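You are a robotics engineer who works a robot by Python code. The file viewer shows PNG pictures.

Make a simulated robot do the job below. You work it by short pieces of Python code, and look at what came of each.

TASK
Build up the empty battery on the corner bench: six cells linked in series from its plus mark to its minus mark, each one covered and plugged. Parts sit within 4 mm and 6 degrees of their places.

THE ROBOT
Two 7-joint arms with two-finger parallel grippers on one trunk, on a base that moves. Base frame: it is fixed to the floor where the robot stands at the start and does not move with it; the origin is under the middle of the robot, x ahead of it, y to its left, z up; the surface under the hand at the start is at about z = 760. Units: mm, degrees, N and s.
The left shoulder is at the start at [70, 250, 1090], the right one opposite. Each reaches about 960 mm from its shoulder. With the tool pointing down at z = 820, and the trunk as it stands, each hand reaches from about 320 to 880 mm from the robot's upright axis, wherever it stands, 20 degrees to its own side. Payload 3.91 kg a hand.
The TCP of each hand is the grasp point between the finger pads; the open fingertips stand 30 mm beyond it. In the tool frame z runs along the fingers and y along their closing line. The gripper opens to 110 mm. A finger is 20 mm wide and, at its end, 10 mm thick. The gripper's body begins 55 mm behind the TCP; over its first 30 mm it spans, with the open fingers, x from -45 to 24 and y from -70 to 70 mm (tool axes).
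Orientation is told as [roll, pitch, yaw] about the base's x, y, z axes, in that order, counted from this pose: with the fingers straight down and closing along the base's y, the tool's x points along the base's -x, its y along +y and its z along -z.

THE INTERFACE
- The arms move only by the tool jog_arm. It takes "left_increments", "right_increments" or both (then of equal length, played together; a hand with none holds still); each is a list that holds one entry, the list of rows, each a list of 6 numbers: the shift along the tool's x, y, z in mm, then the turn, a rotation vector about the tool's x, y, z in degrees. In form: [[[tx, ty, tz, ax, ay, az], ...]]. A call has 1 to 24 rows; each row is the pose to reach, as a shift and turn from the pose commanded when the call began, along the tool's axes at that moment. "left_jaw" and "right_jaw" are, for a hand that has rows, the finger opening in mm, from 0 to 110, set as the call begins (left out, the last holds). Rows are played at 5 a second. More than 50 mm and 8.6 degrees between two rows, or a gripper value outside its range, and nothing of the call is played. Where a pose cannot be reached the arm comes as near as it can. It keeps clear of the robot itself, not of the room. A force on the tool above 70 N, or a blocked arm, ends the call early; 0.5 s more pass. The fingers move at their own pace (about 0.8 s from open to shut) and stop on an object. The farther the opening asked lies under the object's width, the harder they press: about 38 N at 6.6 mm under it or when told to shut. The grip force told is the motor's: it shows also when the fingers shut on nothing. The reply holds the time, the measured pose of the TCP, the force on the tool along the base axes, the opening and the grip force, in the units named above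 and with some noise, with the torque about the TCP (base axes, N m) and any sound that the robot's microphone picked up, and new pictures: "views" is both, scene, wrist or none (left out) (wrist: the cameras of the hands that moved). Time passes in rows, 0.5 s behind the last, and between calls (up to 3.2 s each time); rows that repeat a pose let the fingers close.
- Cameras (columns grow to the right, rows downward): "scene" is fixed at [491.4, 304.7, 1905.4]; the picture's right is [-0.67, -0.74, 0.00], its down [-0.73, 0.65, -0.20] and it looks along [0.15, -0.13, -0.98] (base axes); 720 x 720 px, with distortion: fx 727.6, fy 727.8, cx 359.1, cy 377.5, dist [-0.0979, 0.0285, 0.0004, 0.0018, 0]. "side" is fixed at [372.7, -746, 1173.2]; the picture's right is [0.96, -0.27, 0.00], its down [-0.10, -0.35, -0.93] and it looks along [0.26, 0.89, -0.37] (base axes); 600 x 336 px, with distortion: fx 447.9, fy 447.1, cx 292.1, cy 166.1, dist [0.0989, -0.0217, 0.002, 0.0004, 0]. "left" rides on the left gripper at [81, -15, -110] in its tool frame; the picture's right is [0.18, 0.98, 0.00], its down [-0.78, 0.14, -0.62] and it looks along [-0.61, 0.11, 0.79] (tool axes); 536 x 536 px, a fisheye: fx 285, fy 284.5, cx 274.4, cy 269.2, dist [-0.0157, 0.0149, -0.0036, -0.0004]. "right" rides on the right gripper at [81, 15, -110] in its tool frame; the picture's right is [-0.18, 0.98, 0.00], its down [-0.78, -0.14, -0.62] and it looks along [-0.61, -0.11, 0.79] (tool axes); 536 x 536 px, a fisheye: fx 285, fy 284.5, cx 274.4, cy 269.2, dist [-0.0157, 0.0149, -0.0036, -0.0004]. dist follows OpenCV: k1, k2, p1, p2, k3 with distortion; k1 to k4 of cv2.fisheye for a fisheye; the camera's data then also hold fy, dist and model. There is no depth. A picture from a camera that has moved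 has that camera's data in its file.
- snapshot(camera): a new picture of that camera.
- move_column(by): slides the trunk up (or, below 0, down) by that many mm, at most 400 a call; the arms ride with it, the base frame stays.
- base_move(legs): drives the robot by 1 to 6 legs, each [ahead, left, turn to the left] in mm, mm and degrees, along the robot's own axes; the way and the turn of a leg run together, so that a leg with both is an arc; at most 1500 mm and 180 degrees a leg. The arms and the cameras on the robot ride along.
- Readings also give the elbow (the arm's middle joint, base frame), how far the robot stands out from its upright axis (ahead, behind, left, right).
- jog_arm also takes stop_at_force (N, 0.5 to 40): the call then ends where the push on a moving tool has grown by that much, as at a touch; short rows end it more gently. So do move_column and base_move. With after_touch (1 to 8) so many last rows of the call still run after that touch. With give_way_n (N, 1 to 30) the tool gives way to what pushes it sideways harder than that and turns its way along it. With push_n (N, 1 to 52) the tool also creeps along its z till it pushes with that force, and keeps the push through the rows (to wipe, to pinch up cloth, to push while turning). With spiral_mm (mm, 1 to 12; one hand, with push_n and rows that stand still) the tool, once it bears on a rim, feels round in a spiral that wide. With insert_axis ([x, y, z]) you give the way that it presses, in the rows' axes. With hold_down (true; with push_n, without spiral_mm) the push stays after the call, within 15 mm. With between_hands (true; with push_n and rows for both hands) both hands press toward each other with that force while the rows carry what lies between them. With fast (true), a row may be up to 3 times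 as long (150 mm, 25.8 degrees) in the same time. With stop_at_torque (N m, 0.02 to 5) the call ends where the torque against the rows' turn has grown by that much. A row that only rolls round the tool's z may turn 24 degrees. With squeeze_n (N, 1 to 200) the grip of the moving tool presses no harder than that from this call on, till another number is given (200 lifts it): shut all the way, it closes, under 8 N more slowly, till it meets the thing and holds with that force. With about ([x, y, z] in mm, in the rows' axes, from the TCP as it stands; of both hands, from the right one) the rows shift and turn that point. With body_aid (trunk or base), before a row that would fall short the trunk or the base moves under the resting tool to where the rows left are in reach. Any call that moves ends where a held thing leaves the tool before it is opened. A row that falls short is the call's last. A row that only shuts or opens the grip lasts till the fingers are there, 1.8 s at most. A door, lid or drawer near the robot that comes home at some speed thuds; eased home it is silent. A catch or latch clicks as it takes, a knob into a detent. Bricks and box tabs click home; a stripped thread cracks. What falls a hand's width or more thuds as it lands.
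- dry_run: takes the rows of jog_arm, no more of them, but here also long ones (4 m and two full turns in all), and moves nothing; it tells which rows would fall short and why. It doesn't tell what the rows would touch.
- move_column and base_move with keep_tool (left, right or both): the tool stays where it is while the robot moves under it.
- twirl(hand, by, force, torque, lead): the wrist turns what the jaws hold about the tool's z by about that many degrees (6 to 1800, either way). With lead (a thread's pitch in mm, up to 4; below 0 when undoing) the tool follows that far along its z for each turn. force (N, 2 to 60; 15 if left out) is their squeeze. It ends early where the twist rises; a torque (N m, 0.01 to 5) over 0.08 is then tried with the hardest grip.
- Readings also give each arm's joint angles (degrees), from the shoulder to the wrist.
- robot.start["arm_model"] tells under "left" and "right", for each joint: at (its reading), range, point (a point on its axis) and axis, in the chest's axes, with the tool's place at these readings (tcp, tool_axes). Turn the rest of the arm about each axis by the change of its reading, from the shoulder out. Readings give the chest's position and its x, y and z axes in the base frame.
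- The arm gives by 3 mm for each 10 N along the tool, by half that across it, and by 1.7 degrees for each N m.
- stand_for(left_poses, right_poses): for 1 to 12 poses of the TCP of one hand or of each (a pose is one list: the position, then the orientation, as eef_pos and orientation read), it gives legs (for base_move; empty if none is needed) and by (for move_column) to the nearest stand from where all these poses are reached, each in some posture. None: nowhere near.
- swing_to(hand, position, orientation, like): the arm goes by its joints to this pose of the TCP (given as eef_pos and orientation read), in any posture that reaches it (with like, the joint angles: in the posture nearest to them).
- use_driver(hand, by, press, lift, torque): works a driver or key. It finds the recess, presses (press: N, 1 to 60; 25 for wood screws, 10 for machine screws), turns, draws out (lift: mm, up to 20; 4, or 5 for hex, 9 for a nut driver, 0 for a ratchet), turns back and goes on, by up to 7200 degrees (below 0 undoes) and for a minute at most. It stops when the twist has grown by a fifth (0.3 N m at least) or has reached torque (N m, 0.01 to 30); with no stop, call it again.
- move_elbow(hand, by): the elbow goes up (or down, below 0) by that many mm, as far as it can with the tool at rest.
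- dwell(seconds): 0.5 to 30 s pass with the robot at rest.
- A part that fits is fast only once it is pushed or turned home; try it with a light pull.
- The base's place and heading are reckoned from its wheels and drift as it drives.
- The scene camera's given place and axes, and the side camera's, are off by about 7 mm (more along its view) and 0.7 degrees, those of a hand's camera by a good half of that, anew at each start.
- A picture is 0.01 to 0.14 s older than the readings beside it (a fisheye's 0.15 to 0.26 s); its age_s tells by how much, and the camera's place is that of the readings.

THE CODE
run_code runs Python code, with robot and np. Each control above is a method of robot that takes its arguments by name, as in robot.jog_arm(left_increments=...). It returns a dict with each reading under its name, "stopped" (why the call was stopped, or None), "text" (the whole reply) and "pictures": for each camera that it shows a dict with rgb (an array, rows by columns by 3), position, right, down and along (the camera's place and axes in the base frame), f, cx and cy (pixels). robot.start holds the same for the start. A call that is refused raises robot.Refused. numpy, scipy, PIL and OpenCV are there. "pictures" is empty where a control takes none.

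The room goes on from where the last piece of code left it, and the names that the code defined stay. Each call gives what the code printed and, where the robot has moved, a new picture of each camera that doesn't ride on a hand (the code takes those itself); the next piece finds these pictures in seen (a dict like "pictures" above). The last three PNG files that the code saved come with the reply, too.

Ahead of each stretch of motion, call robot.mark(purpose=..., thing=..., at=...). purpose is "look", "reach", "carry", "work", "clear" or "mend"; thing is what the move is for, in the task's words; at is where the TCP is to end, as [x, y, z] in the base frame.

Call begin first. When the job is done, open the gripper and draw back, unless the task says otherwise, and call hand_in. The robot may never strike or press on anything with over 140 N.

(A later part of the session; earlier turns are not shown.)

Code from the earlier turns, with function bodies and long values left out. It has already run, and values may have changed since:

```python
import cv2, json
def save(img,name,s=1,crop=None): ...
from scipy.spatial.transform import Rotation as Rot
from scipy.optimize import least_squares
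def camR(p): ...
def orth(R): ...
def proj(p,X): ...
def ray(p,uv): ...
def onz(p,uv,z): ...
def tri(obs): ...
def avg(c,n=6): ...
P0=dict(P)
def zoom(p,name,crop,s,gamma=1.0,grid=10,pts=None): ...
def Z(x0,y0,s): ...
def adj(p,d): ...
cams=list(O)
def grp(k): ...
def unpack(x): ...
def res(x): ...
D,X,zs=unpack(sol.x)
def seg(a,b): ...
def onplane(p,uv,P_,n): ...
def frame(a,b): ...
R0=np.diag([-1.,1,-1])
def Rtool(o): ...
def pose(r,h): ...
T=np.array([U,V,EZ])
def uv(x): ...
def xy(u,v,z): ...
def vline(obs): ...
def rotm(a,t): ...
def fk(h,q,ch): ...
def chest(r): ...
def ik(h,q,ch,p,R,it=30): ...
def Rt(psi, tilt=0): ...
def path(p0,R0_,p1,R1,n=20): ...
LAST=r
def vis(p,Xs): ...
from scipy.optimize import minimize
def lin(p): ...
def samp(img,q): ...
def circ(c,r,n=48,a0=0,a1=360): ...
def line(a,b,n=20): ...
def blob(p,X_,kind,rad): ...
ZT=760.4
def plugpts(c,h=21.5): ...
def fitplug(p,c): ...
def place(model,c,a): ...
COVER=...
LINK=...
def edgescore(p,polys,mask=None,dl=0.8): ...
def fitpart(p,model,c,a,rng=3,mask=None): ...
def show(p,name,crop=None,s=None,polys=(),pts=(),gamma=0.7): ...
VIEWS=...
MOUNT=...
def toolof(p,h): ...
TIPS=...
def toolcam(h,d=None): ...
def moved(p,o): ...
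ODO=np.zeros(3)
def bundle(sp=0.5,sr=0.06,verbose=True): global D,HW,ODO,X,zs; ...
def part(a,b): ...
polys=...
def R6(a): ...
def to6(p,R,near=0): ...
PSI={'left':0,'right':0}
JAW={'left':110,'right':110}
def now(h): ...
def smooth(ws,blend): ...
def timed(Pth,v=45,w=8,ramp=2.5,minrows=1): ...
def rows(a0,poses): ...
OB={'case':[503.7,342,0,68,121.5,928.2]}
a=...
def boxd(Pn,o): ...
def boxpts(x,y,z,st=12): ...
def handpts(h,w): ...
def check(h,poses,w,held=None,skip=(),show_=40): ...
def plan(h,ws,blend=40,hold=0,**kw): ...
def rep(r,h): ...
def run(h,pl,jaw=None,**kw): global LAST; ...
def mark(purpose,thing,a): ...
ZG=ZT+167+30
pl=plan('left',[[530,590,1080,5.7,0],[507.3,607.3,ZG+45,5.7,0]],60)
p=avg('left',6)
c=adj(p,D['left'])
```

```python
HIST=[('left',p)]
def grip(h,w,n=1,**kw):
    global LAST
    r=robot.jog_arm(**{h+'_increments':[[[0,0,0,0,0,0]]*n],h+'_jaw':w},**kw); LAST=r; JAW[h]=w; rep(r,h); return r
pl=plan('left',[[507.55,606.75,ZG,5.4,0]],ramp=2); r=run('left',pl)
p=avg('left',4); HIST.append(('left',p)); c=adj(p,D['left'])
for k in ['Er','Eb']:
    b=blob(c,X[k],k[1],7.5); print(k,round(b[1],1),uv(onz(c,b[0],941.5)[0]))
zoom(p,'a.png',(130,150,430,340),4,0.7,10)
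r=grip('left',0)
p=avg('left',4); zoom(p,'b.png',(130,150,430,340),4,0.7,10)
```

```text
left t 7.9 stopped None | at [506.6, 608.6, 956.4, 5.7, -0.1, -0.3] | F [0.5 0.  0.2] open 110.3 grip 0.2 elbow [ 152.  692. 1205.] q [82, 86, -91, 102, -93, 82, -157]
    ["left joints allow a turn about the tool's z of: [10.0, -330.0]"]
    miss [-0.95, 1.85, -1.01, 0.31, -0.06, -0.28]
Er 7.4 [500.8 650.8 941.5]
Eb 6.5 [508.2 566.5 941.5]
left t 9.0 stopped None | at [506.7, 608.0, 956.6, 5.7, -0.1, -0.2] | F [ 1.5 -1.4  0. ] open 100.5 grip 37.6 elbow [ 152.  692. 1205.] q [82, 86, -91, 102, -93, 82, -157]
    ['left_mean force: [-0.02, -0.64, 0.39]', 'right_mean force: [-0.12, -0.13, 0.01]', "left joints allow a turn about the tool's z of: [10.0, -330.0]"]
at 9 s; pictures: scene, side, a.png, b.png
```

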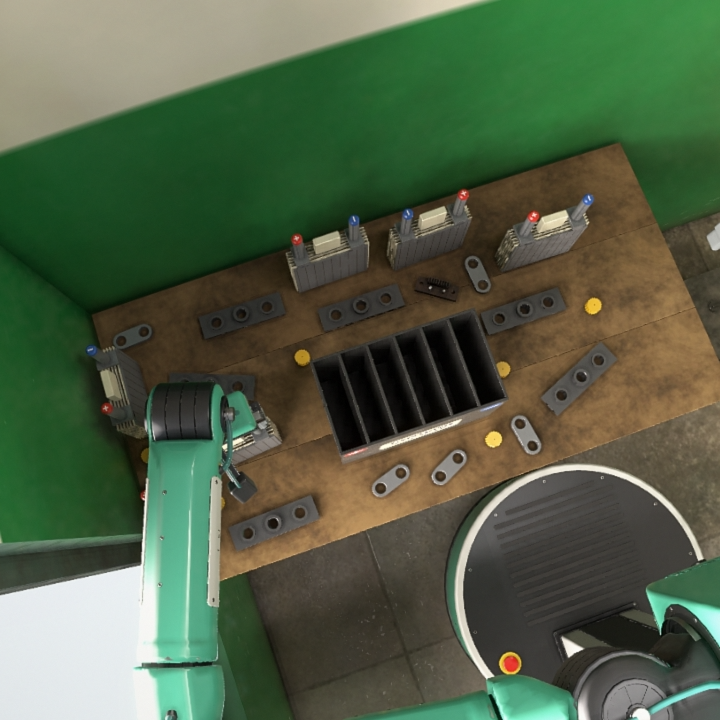

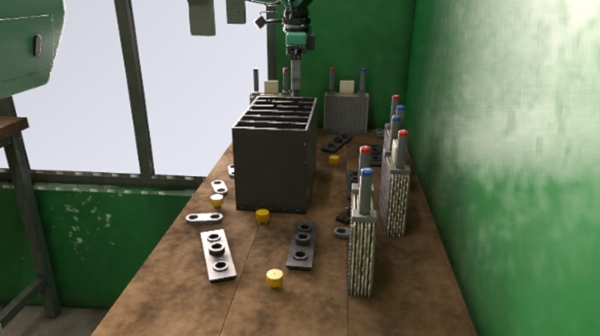

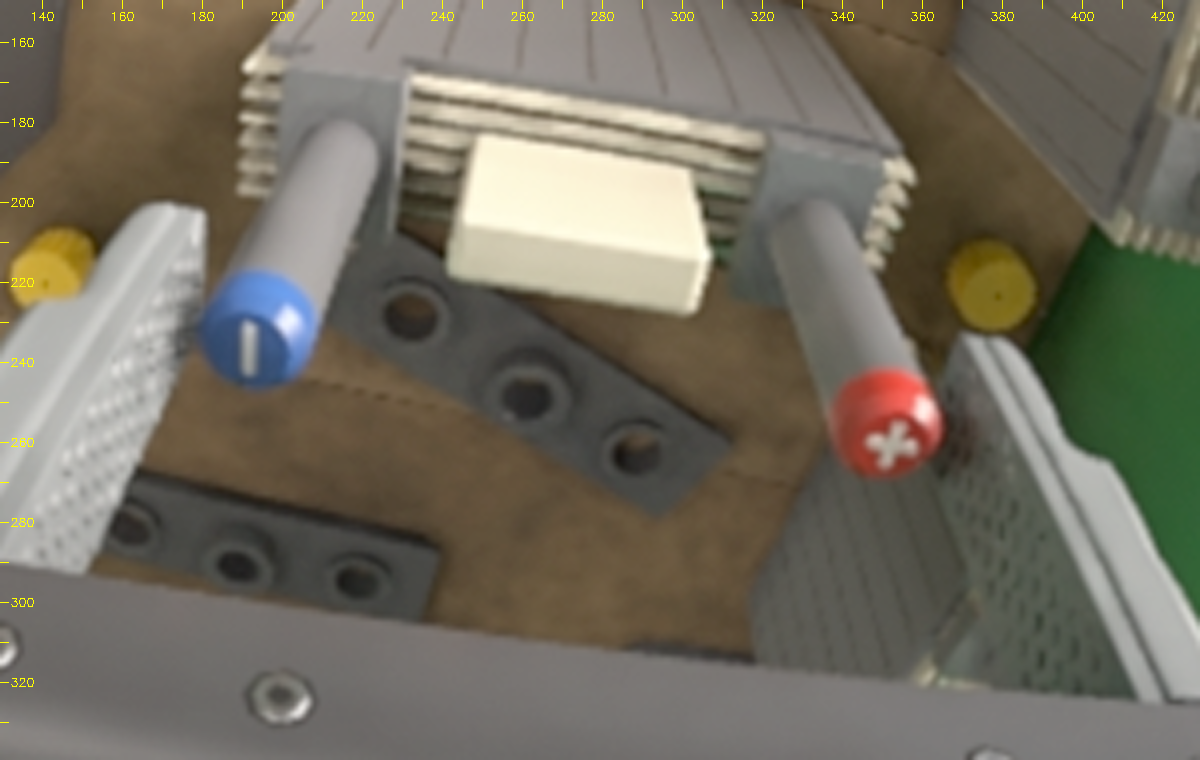

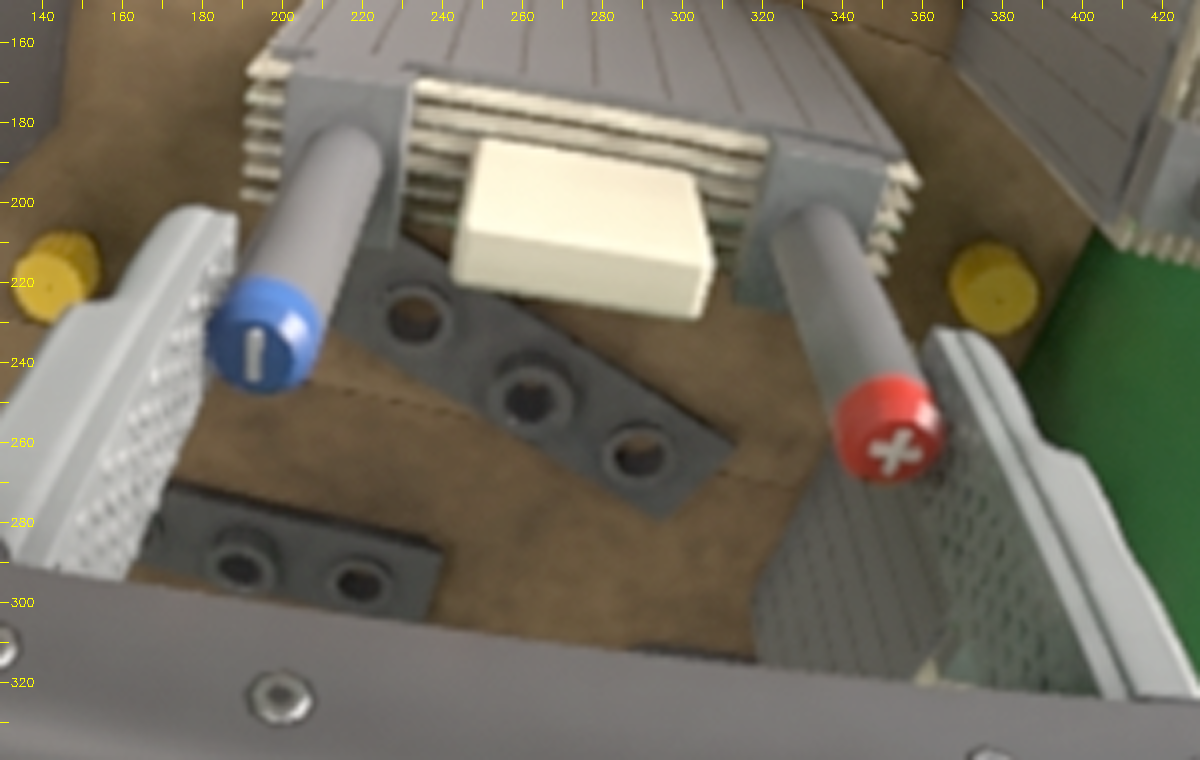

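```python
def timed(Pth,v=45,w=8,ramp=2.5,minrows=1):
    d=np.diff(Pth,axis=0); c=np.r_[0,np.cumsum(np.maximum(np.linalg.norm(d[:,:3],axis=1)/v,np.linalg.norm(d[:,3:],axis=1)/w)+1e-9)]
    L=c[-1]; n=max(minrows,int(np.ceil(L+ramp if L>ramp else 2*np.sqrt(L*ramp))))
    rp=min(ramp,n/2); tt=np.linspace(0,n,n*50+1); vel=np.minimum(1,np.minimum(tt,n-tt)/rp); s=np.r_[0,np.cumsum((vel[1:]+vel[:-1])/2)]; s=s/s[-1]*L
    s=np.r_[s[50::50],L]; s[-2]-=0.08*(s[-2]-(s[-3] if len(s)>2 else 0))   # ease out over one more row
    return np.stack([np.interp(s,c,Pth[:,k]) for k in range(6)],1)
c=adj(p,D['left']); PG=p; a_g=now('left')
zb=Z(130,150,4)
for k,top in [('Er',zb(894,452)),('Eb',zb(254,355))]:
    b=blob(c,X[k],k[1],7.5); print(k,round(b[1],1),uv(onz(c,b[0],941.5)[0]),'top mark',[uv(onz(c,top,z)[0]) for z in(944,946,948)])
print('tab',uv(onz(c,[zb(462,229),zb(713,262),zb(701,319),zb(451,283)],910.5)))
zoom(p,'a.png',(0,0,536,340),2.6,0.7,10,vis(c,list(X.values())))
CELL=np.r_[boxpts((-16,16),(-63,63),(83,197))]
SLOT=lambda i:342+100-40*(i-1)
ZC=ZG+205
pl=plan('left',[[507,606,ZC+10,12,0],[503.7,SLOT(3),ZC+10,90,0],[503.7,SLOT(3),ZG+182,90,0]],[45,25],v=42)
check('left',pl[1],100,CELL,skip=('E','Ep'))
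```

```text
Er 7.2 [501.8 650.5 941.5] top mark [array([504.2, 652.2, 944. ]), array([503. , 651.1, 946. ]), array([501.8, 649.9, 948. ])]
Eb 6.0 [508.8 567.2 941.5] top mark [array([512.9, 565. , 944. ]), array([511.5, 565.3, 946. ]), array([510.2, 565.6, 948. ])]
tab [[504.6 588.4 910.5]
 [499.3 626.9 910.5]
 [509.5 628.6 910.5]
 [514.2 588.9 910.5]]
left 19 rows; ik err 0.0 q end [ 98.  65. -81. 119. -79. 103. -34.] j6 max 111 j7 -157..-34 elbow [ 287.  650. 1243.]
  near: {'held/table': 7, 'held/case': 14, 'elbow/left': 16}
at 9 s; pictures: a.png
```

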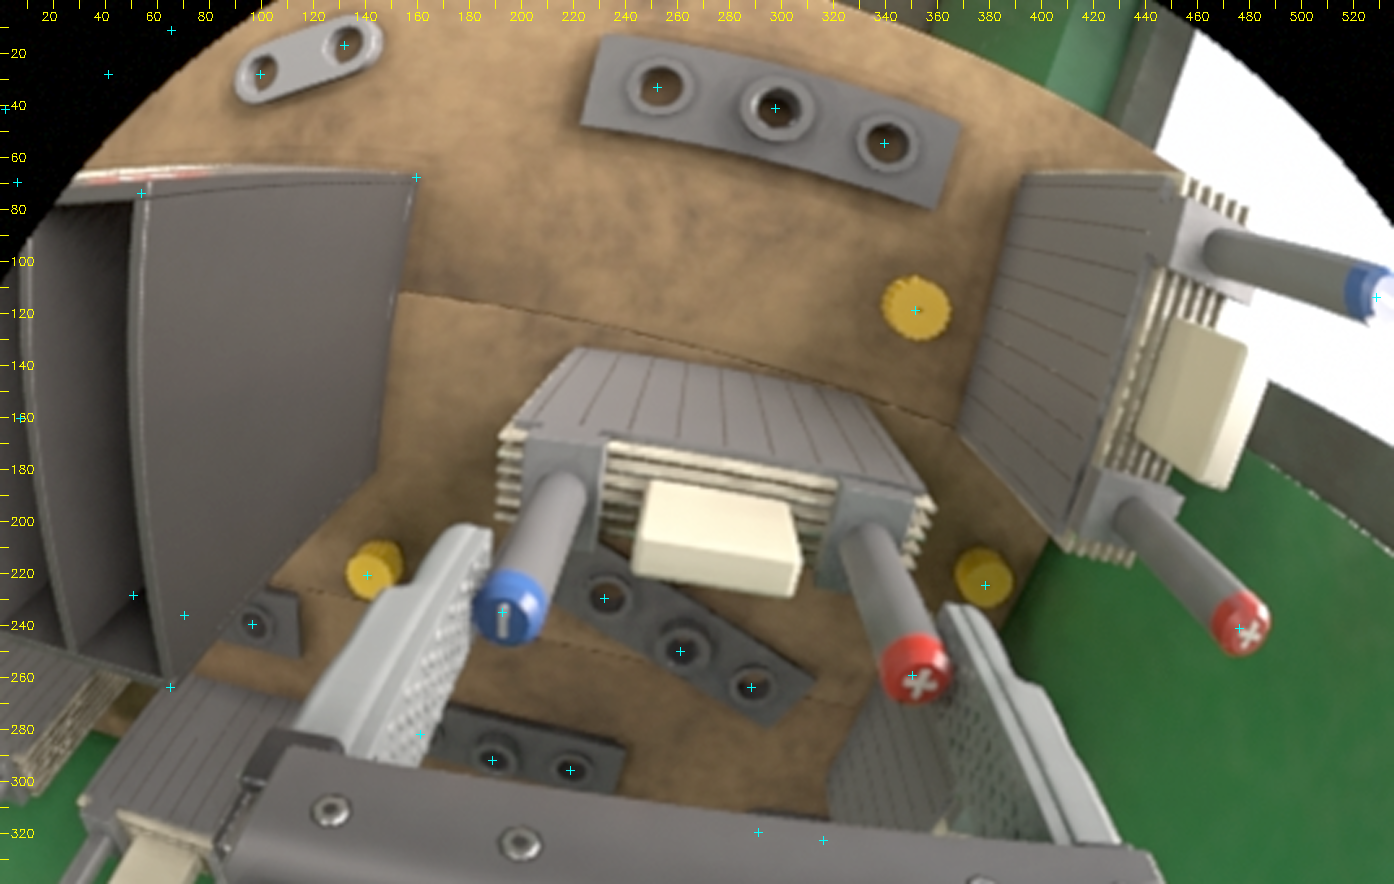

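```python
pl=plan('left',[[506.7,608,ZC+10,8,0],[503.7,SLOT(3),ZC+10,90,0],[503.7,SLOT(3),ZG+182,90,0]],[45,25],v=42)
mark('carry','cell',[503.7,SLOT(3),ZG+4]); r=run('left',pl)
def casemodel(cu=503.7,cv=342,a=0,z=928.2,hl=67.5,hw=121.5):
    L=[]
    for i in range(7): L.append(line([-hl,-120+40*i,0],[hl,-120+40*i,0],30))
    for s in(1,-1): L.append(line([s*(hl-1.5),-hw,0],[s*(hl-1.5),hw,0],50))
    return place(L,xy(cu,cv,z),a-23.3)
p=avg('left',6); HIST.append(('left',p)); c=adj(p,D['left'])
show(c,'a.png',(130,0,430,340),4,casemodel(),vis(c,list(X.values())))
zoom(p,'b.png',(130,150,430,340),4,0.7,10)
```

```text
left t 13.2 stopped None | at [504.4, 362.4, 1140.3, 89.8, -0.1, -0.0] | F [ -0.5   1.4 -13.4] open 100.5 grip 37.9 elbow [ 281.  649. 1247.] q [101, 65, -83, 119, -77, 102, -34]
    ["left joints allow a turn about the tool's z of: [140.0, -200.0]"]
    miss [0.65, 0.41, 0.94, -0.22, -0.12, -0.04]
a.png crop (130, 0, 430, 340) s 4
at 13 s; pictures: scene, side, a.png, b.png
```

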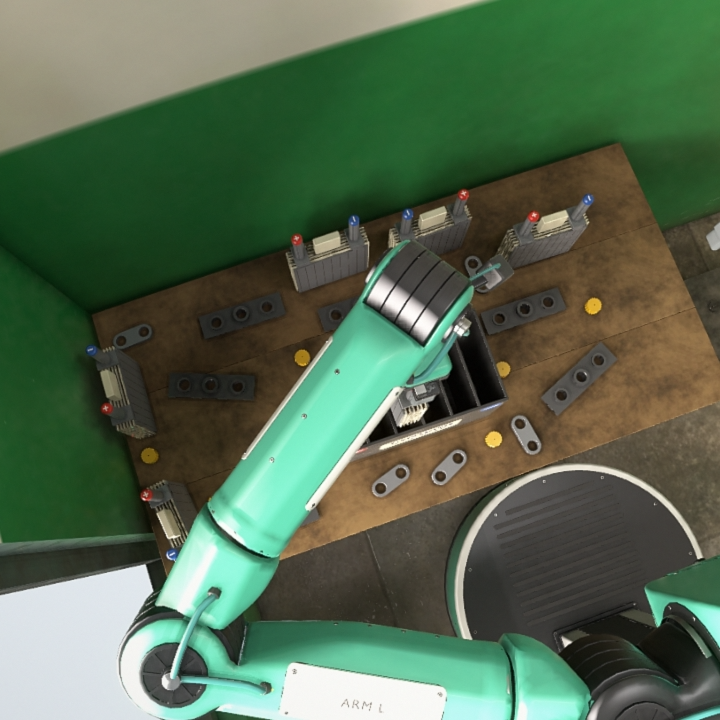

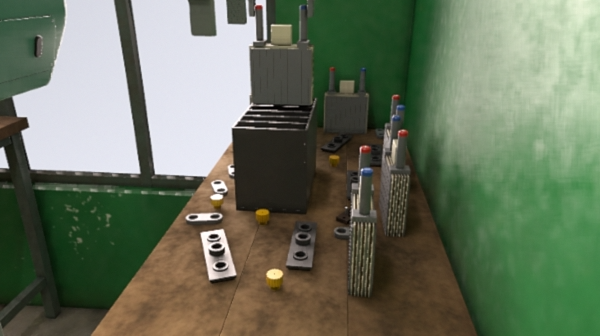

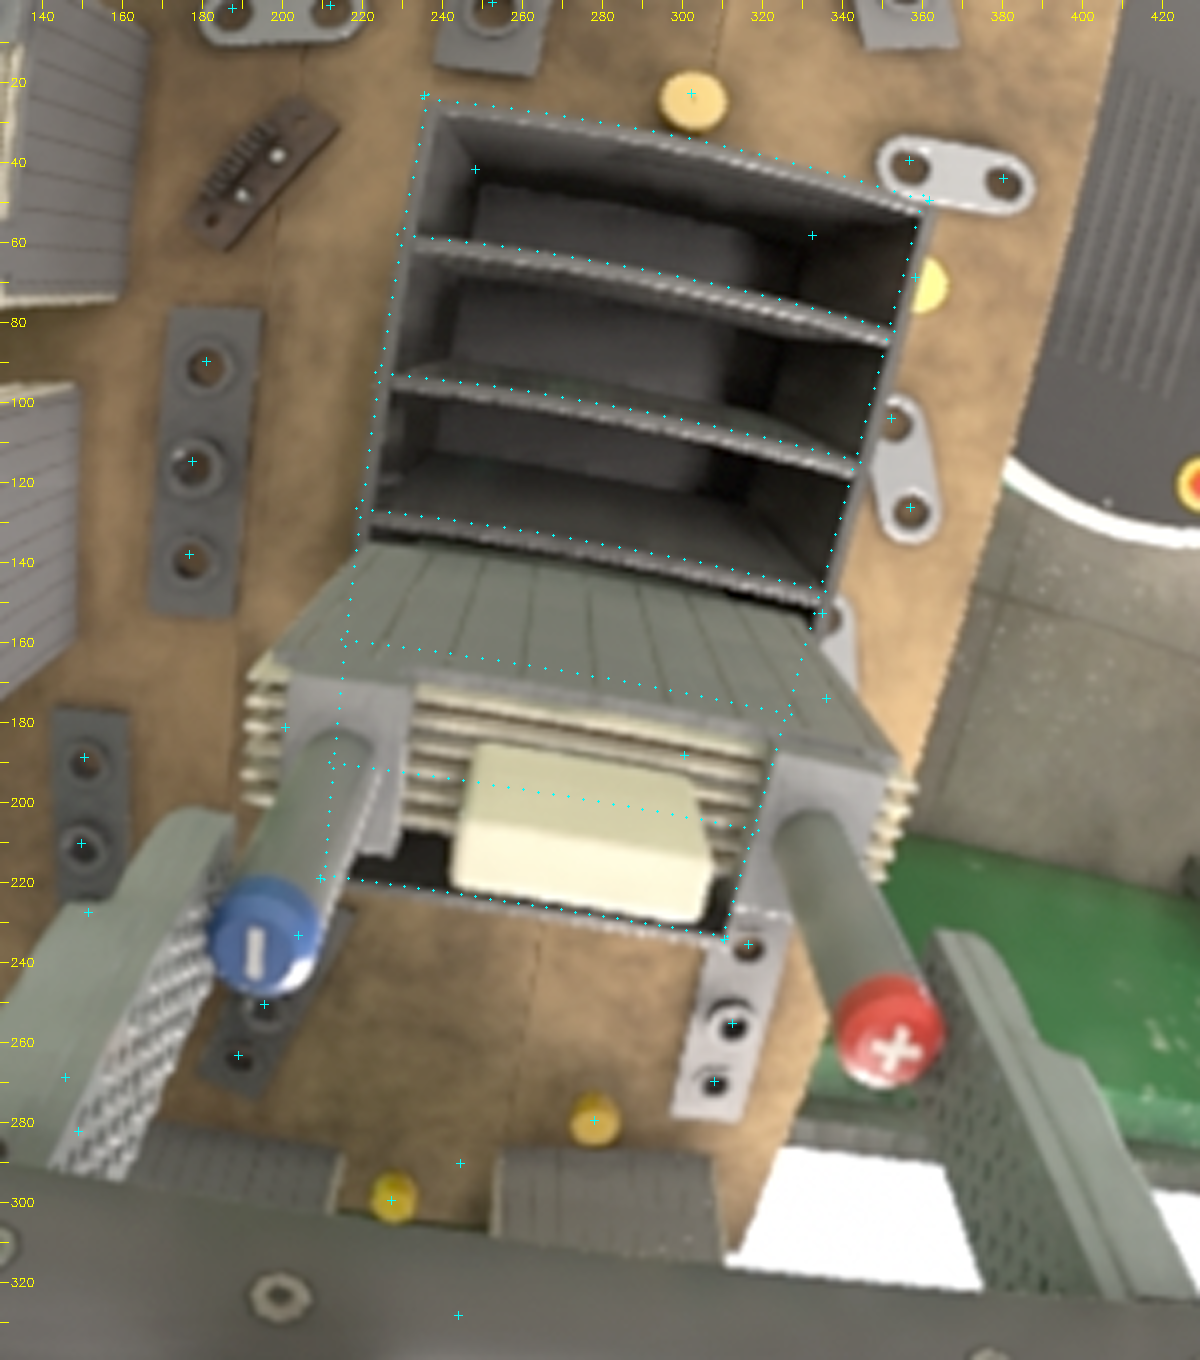

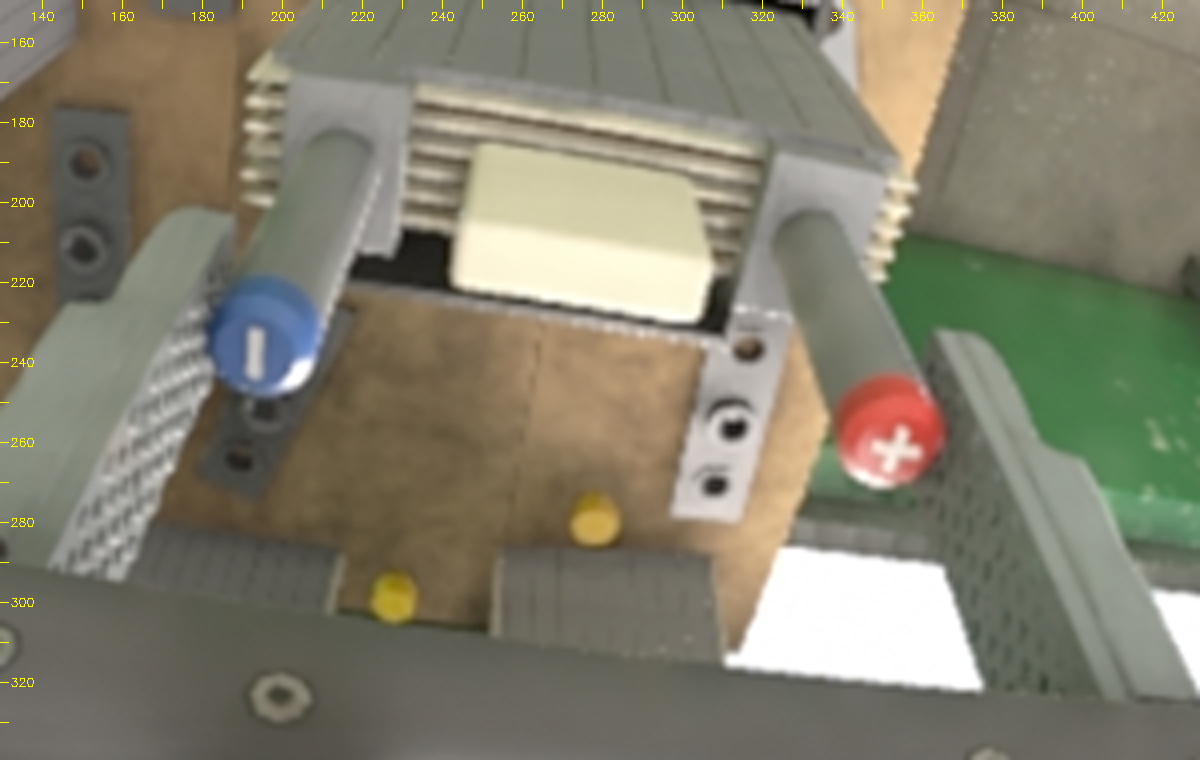

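```python
def mkmask(h,w,helds=(),others=(),c=None):
    m=np.zeros((536,536),np.float32); cv2.circle(m,(274,269),305,1,-1); tc=toolcam(h)
    def cut(q): cv2.fillConvexPoly(m,cv2.convexHull(np.round(q).astype(np.int32)),0)
    for s in(1,-1):
        cut(proj(tc,boxpts((-10,10),(w/2,w/2+10),(0,30))*[1,s,1])); cut(proj(tc,boxpts((-12,12),(w/2,w/2+15),(-60,0))*[1,s,1]))
    cut(proj(tc,boxpts((-26,26),(-58,58),(-110,-55))))
    for H_ in helds: cut(proj(tc,H_))
    for H_ in others: cut(proj(c,H_))
    m[400:]=0; m[:2]=0; m[:,:2]=0; m[:,-2:]=0
    return cv2.erode(m,np.ones((5,5),np.uint8))
def obpts(o,z0=760):
    return xy(o[0],o[1],0)+boxpts((-o[3],o[3]),(-o[4],o[4]),(z0,o[5]),40)@Rot.from_euler('z',o[2]-23.3,degrees=True).as_matrix().T
CELLH=[CELL,boxpts((-8,8),(-51,51),(10,83))]
CHL,CHW=67.3,121.3
def caseedges():
    L=[]
    for i in range(7):
        for e in(-1.5,1.5): L.append(line([-63,-120+40*i+e,0],[63,-120+40*i+e,0],36))
    for s in(1,-1):
        for e in(0,3): L.append(line([s*(CHL-e),-CHW,0],[s*(CHL-e),CHW,0],70))
    return L
CASE=caseedges()
def blob(p,X_,kind,rad):
    c=proj(p,X_)[0]; d=np.linalg.norm(X_-p['position']); rp=rad*p['f']/d; w=int(rp*2+5)
    H,W=p['rgb'].shape[:2]; x0,y0=int(c[0])-w,int(c[1])-w
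    if x0<0 or y0<0 or x0+2*w>=W or y0+2*w>=H: return None
    a=cv2.resize(lin(p)[y0:y0+2*w+1,x0:x0+2*w+1],None,fx=6,fy=6,interpolation=cv2.INTER_CUBIC)
    R_,G_,B_=a[...,0],a[...,1],a[...,2]
    s={'r':R_-G_-0.6*np.maximum(G_-B_,0),'b':B_-np.maximum(R_,0.8*G_),'y':np.minimum(G_,R_)-B_}[kind]
    yy,xx=np.mgrid[:s.shape[0],:s.shape[1]]; rr_=np.hypot((xx+.5)/6-.5+x0-c[0],(yy+.5)/6-.5+y0-c[1])
    hi=np.percentile(s[rr_<rp+3],70); lo=max(0,np.median(s[rr_>rp*1.6+2]))
    if hi-lo<15: return None
    m=(s>(hi+lo)/2).astype(np.uint8); n,lab,st,ce=cv2.connectedComponentsWithStats(m)
    keep=[i for i in range(1,n) if st[i,4]>20 and rr_[int(ce[i,1]),int(ce[i,0])]<rp+3]
    if not keep: return None
    hull=cv2.convexHull(np.argwhere(np.isin(lab,keep))[:,::-1].astype(np.float32)); M=cv2.moments(hull)
    return (np.array([M['m10'],M['m01']])/M['m00']+.5)/6-.5+[x0,y0],np.sqrt(M['m00']/np.pi)/6*d/p['f'],(hull[:,0]+.5)/6-.5+[x0,y0]
GONE={'E'}
def fitcase(c,mask):
    cc=np.mean([X[k] for k in('tFL','tFR','tBL','tBR')],0); cc[2]=928.2
    return fitpart(c,CASE,cc,-23.3,3,mask)
def observe(h,p,w,helds=(),case=True,name='a.png'):
    c=adj(p,D[h]); obs={}; polys=[]
    m0=mkmask(h,w,helds); m=mkmask(h,w,helds,[obpts(o) for n,o in OB.items() if n!='stray'],c)
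    for k in ['K%d'%i for i in range(1,7)]+['L%d'%i for i in range(1,6)]:
        if k in GONE: continue
        mod=COVER if k[0]=='K' else LINK; mm,a=part(k+'a',k+'b'); mm[2]=ZT
        if np.mean(np.concatenate([samp(m,proj(c,P_)) for P_ in place(mod,mm,a)]))<0.8: continue
        m2,a2=fitpart(c,mod,mm,a,3,m); polys+=place(mod,m2,a2)
        L,z=(43,12.5) if k[0]=='K' else (20,6.6); e=place([np.array([[-L,0,z],[L,0,z]])],m2,a2)[0]
        obs[k+'a'],obs[k+'b']=proj(c,e); print(k,uv(m2-mm)[:2],end='; ')
    for k in ['G%d'%i for i in range(1,7)]:
        if k in GONE or samp(m,proj(c,plugpts(X[k]))).min()<1: continue
        g=fitplug(c,X[k])
        if g is not None and abs(g[1])<1.3 and g[2]<.4: obs[k]=proj(c,g[0])[0]; polys+=[plugpts(g[0])]; print(k,uv(g[0]-X[k])[:2],end='; ')
    if case:
        cc,a=fitcase(c,m0); polys+=place(CASE,cc,a); print('\ncase',uv(cc).round(2).tolist(),'ang %.2f'%(a+23.3))
        for k,q in zip(('tFL','tFR','tBL','tBR'),place([np.array([[-CHL,CHW,0],[-CHL,-CHW,0],[CHL,CHW,0],[CHL,-CHW,0]])],cc,a)[0]):
            q=proj(c,q)[0]
            if 0<q[0]<536 and 0<q[1]<400: obs[k]=q
    if name: show(c,name,(0,0,536,340),2.8,polys)
    return dict(cam=h,p=p,obs=obs,ep=1)
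v=observe('left',p,100,CELLH); VIEWS.append(v)
VIEWS.append(observe('left',PG,100,CELLH,False,None))
bundle(0.7,0.1)
for k in['tFL','tFR','tBL','tBR']: print(k,uv(X[k]))
c=adj(p,D['left']); cc,a=fitcase(c,mkmask('left',100,CELLH)); print(uv(cc),a+23.3)
show(c,'b.png',(200,10,380,250),6,place(CASE,cc,a))
```

```text
K3 [-0.6  3.2]; L1 [-0.8  2.8]; 
case [502.95, 344.98, 928.2] ang -0.92
a.png crop (0, 0, 536, 340) s 2.8
K6 [-0.4  1.2]; L3 [-0.1  0.8]; G6 [-0.9  1.9]; {'scene': [-5.18, -18.84, -5.77, 0.51, -0.26, 0.18], 'side': [3.43, 2.47, 3.03, 0.69, -0.12, -0.21], 'right': [4.12, -2.41, -1.92, -0.18, 0.06, 0.23], 'left': [-1.61, 0.96, -0.51, -0.01, -0.4, 0.17]} odo [-0.62, 0.02, -0.23] hw 9.8 {'G': 781.4, 'Kh': 773.1, 'Km': 779.5, 'L': 766.8, 'b': 760.8, 'post': 943.4, 't': 928.5}
0 scene rms 0.22  []
1 side rms 0.49  [('tFR', [-0.3, -1.8]), ('tFL', [2.4, -0.2])]
2 right rms 0.28 [0.08, -0.13, -0.37, -0.01, -0.01, 0.02] []
3 left rms 0.37 [-0.16, 1.06, -0.73, 0.02, 0.03, 0.05] [('tFL', [1.8, -0.1])]
4 left rms 0.32 [0.55, -0.1, 0.27, 0.03, -0.04, -0.04] []
5 right rms 0.16 [0.19, -0.42, -0.04, -0.04, 0.01, 0.01] []
6 left rms 0.52 [-0.09, -0.86, -0.19, -0.09, -0.08, 0.13] [('tBR', [-1.4, 0.1])]
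7 left rms 0.12 [-0.19, -0.17, 0.31, 0.01, 0.04, -0.03] []
left [[-0.1, 0.1], [0.2, -0.9], [0.2, 0.4], [-0.5, 0.3]]
right [[0.0, -0.3], [0.2, 0.2], [-0.6, 0.0], [0.2, 0.4]]
tFL [436.8 464.1 928.5]
tFR [434.8 222.4 928.5]
tBL [570.9 463.6 928.5]
tBR [570.1 221.5 928.5]
[502.2 344.4 928.2] -0.5967607702460604
b.png crop (200, 10, 380, 250) s 6
at 13 s; pictures: a.png, b.png
```

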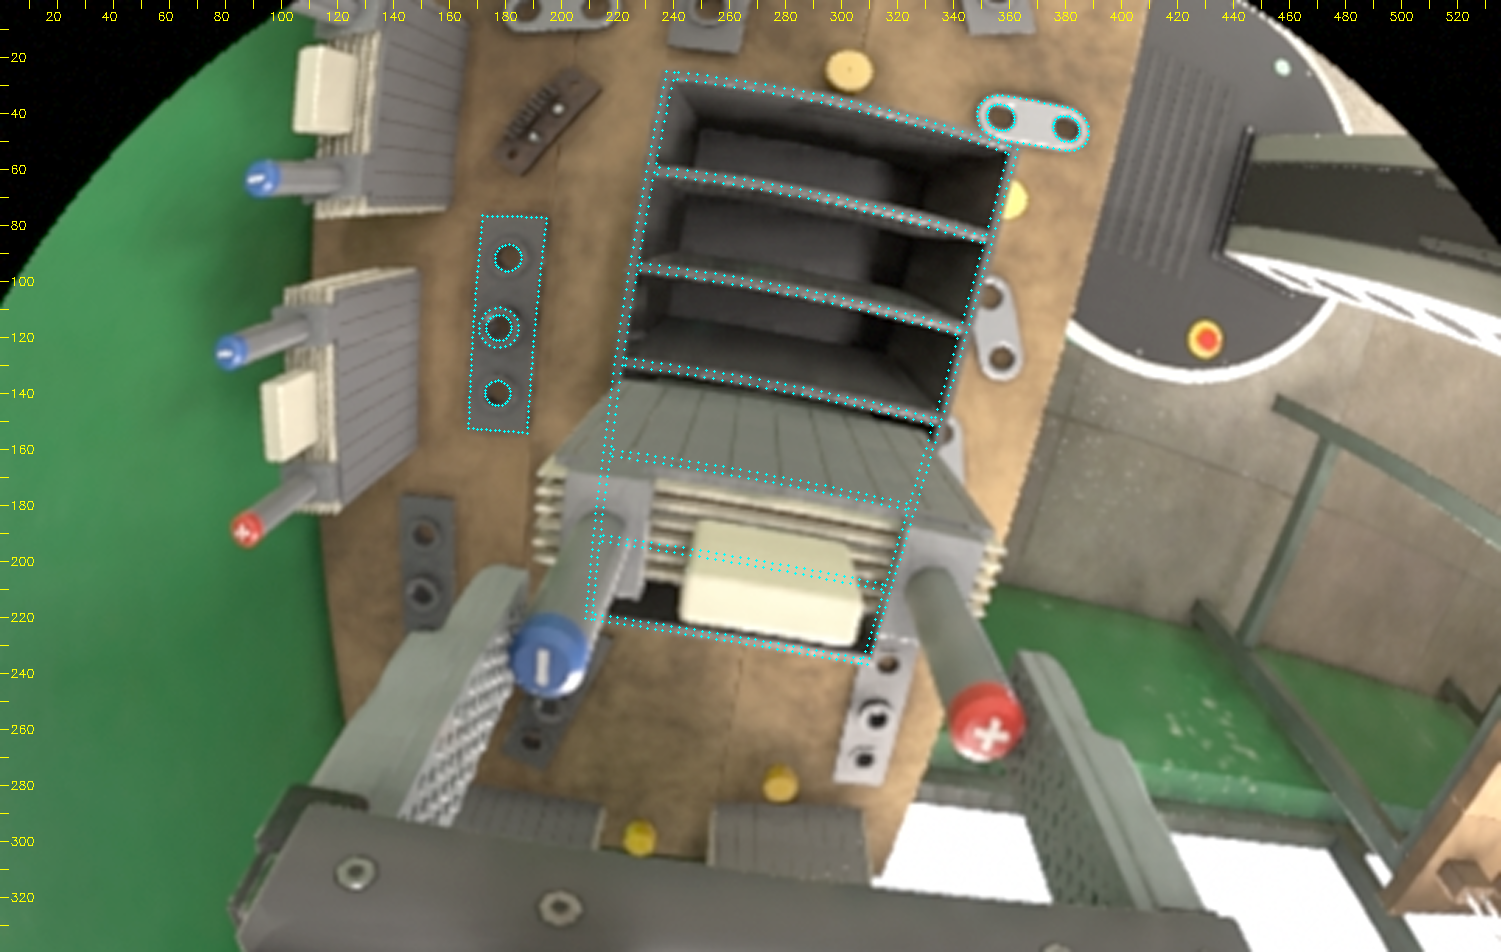

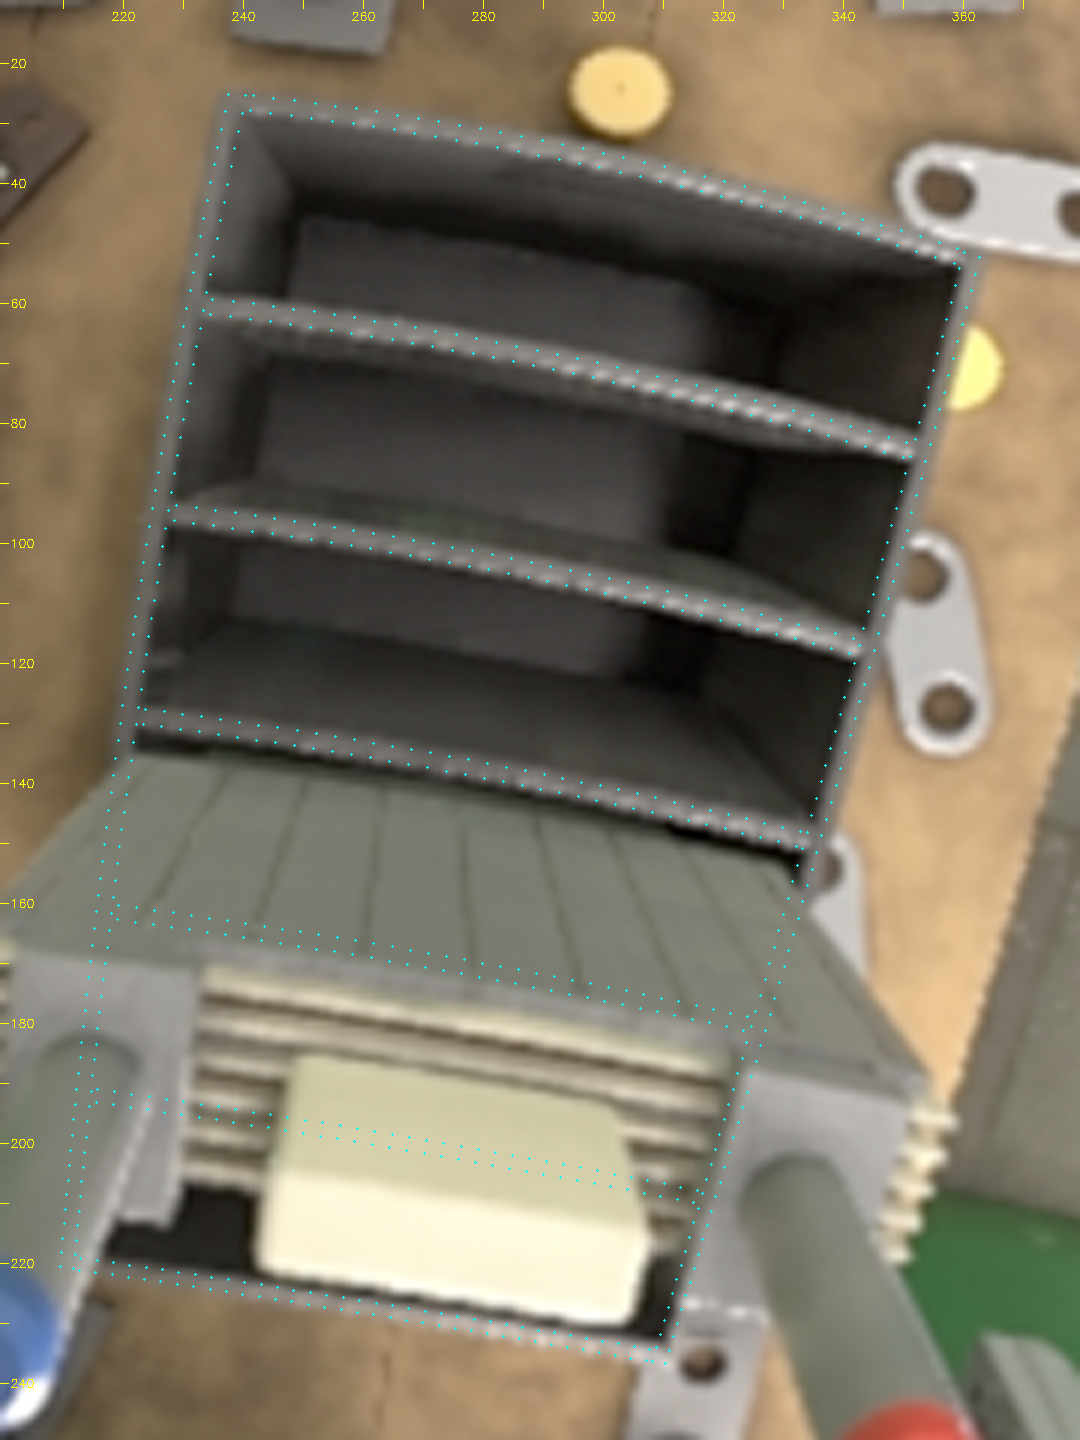

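```python
def fitfree(c,model,cc,a,mask):
    f=lambda x:-edgescore(c,place(model,cc+x[:3],a+x[3]),mask)
    s=minimize(f,np.zeros(4),method='Nelder-Mead',options=dict(initial_simplex=np.r_[np.zeros((1,4)),np.diag([.6,.6,1.5,.3])],xatol=.02,fatol=.002))
    return cc+s.x[:3],a+s.x[3]
c2,a2=fitfree(c,CASE,cc,a,mkmask('left',100,CELLH)); print(uv(c2),a2+23.3)
zoom(PG,'a.png',(180,120,370,220),7,0.7,5)
zoom(p,'b.png',(180,120,370,220),7,0.7,5)
zoom(avg('side',6),'c.png',(225,0,330,135),10,0.7,5)
```

```text
[502.2 344.5 927.6] -0.5996268744894664
at 13 s; pictures: a.png, b.png, c.png
```

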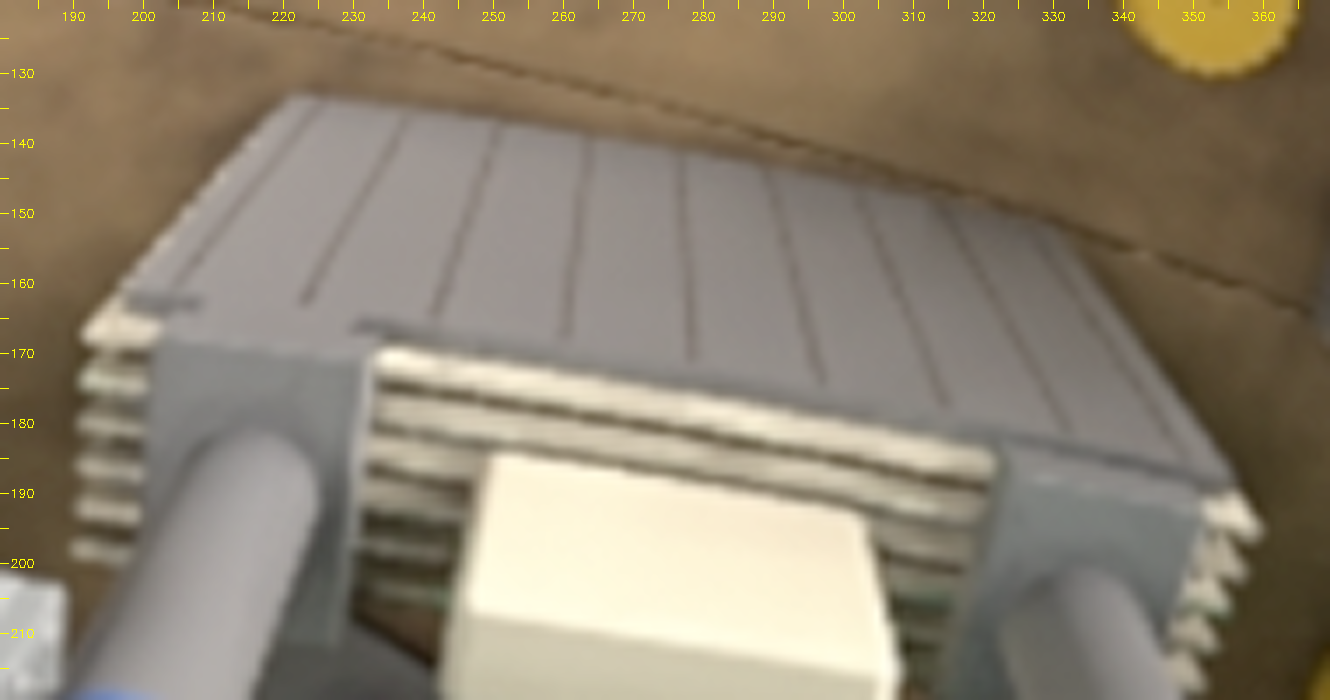

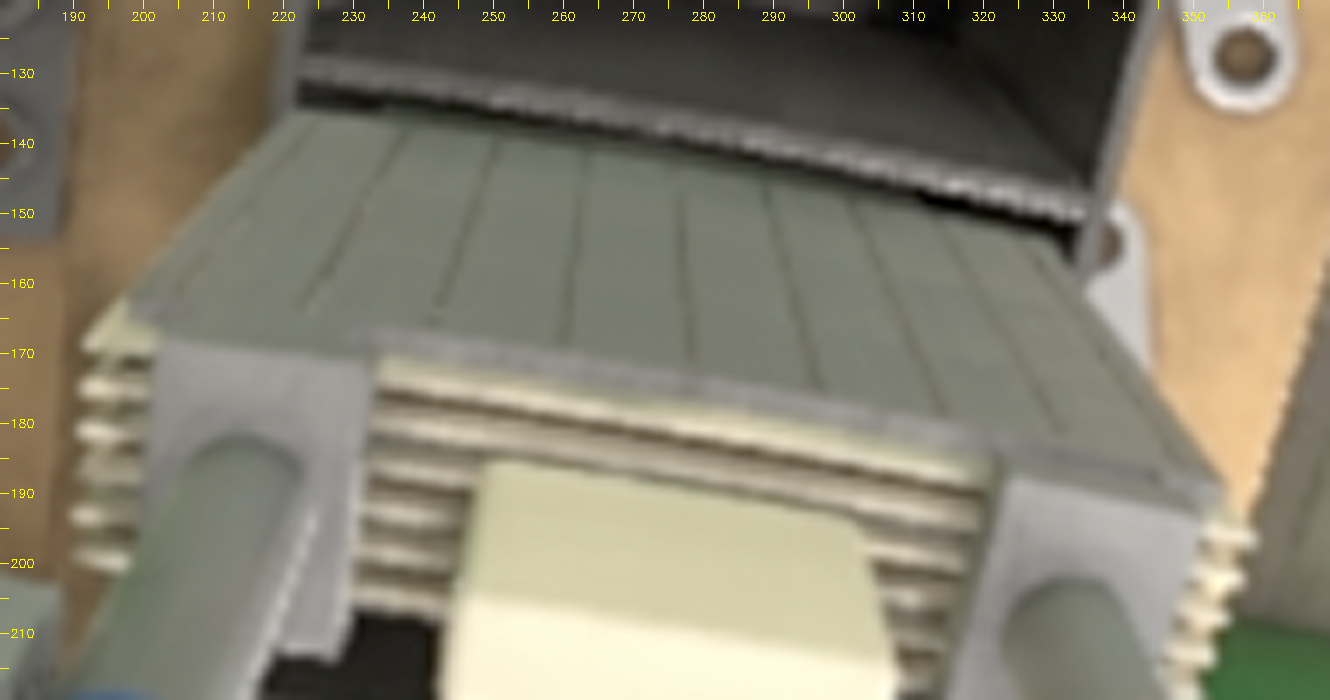

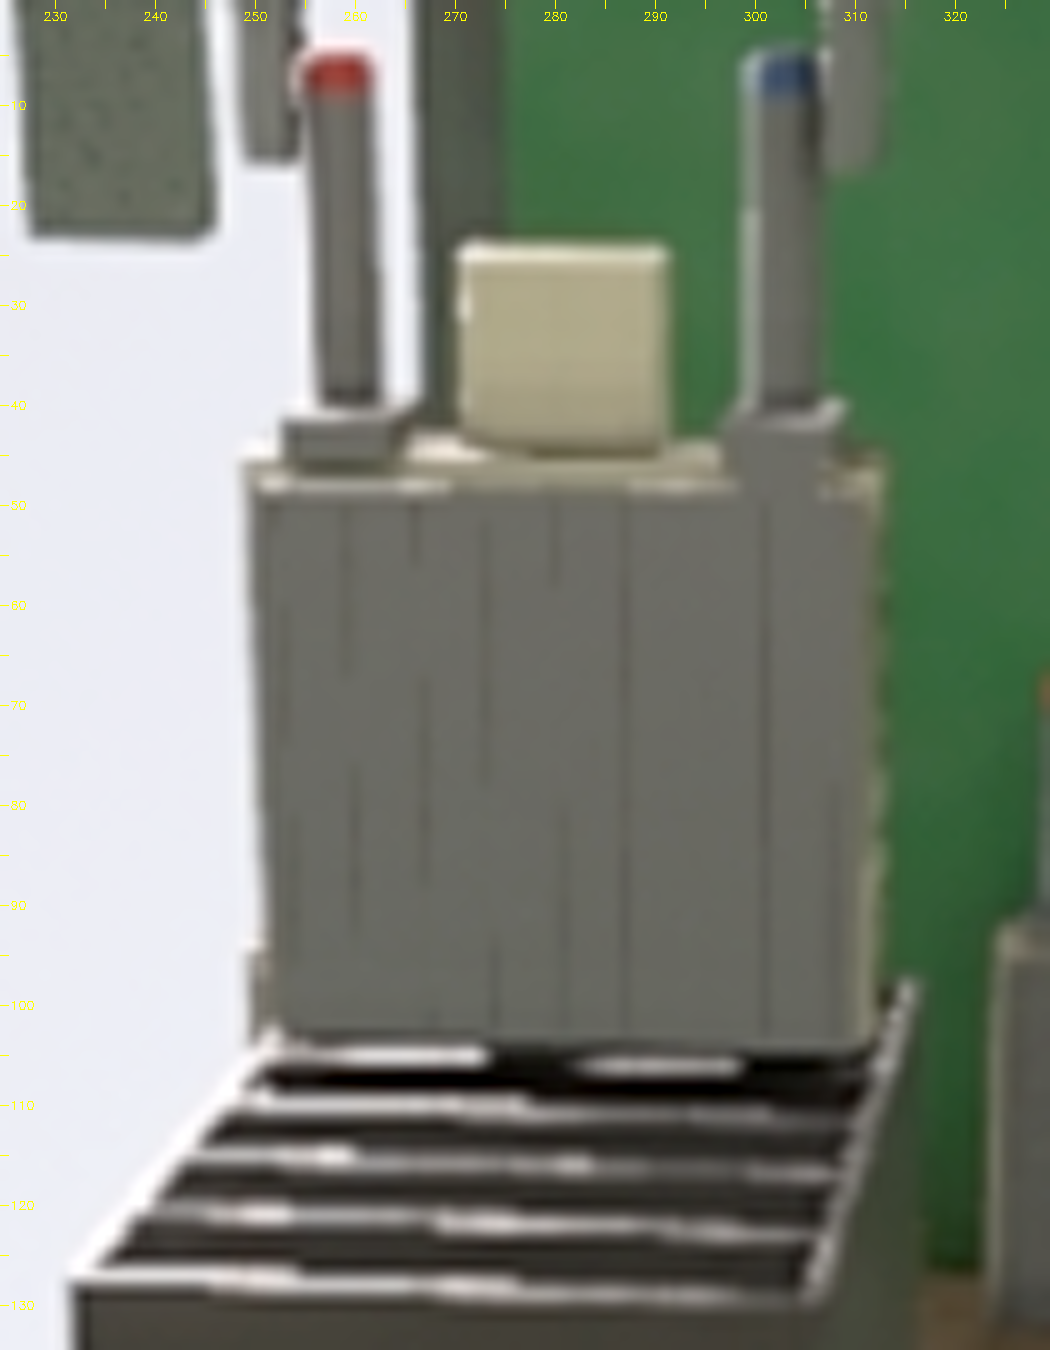

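```python
z7=Z(180,120,7); tc=toolcam('left')
def tz(q,z,h='left'): return onz(toolcam(h),q,z)
print('grasp: bottom',tz([z7(290,94),z7(680,150),z7(1045,226)],196.2).round(2).tolist())
print('grasp: top plate',tz([z7(125,292),z7(693,365),z7(1232,470)],196.2-110).round(2).tolist())
print('grasp: sep',tz([z7(82,335),z7(70,548),z7(1264,528)],196.2-114).round(2).tolist())
print('grasp: tab',tz([zb(462,229),zb(713,262),zb(701,319),zb(451,283)],196.2-150).round(2).tolist())
print('grasp: marks',tz([zb(254,355),zb(894,452)],196.2-186).round(2).tolist())
print('now: bottom',tz([z7(288,113),z7(680,163),z7(1045,238)],196.2).round(2).tolist())
print('now: marks',tz([zb(254,354),zb(894,451)],196.2-186).round(2).tolist())
print(now('left'))
```

```text
grasp: bottom [[16.22, -61.0, 196.2], [16.51, -0.57, 196.2], [16.41, 57.61, 196.2]]
grasp: top plate [[16.12, -59.71, 86.2], [16.99, -0.55, 86.2], [17.86, 58.35, 86.2]]
grasp: sep [[12.24, -63.02, 82.2], [-12.24, -62.98, 82.2], [13.54, 62.46, 82.2]]
grasp: tab [[4.01, -19.41, 46.2], [5.5, 19.49, 46.2], [-4.84, 20.11, 46.2], [-5.6, -19.85, 46.2]]
grasp: marks [[-0.34, -42.96, 10.2], [-0.22, 42.99, 10.2]]
now: bottom [[13.12, -60.93, 196.2], [14.43, -0.18, 196.2], [14.46, 58.12, 196.2]]
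now: marks [[-0.19, -42.96, 10.2], [-0.06, 42.93, 10.2]]
[ 504.4  362.4 1140.3   89.8   -0.1   -0. ]
at 13 s; pictures: none, as the robot has not moved
```

```python
tg=[502.4,364.25,0,89.4,-0.65,0]
def at(tg,z): t=np.array(tg,float); t[2]=z; return t
pl=plan('left',[at(tg,1132),at(tg,1105)],3,v=5,ramp=1)
r=run('left',pl,stop_at_force=5)
p=avg('left',6); c=adj(p,D['left']); cc,a=fitcase(c,mkmask('left',100,CELLH)); print(uv(cc),a+23.3, r['left_torque'])
zoom(p,'a.png',(180,100,370,220),7,0.7,5)
```

```text
left t 16.1 stopped None | at [500.1, 364.8, 1104.1, 89.2, -0.4, -0.0] | F [ -0.1  -0.9 -13.7] open 100.5 grip 38.1 elbow [ 276.  655. 1233.] q [98, 67, -84, 122, -81, 99, -34]
    ["left joints allow a turn about the tool's z of: [130.0, -200.0]"]
    miss [-2.27, 0.53, -0.9, -0.18, 0.22, -0.03]
[501.6 346.1 928.2] -0.947000253183333 [-0.03, 0.01, -0.01]
at 16 s; pictures: scene, side, a.png
```

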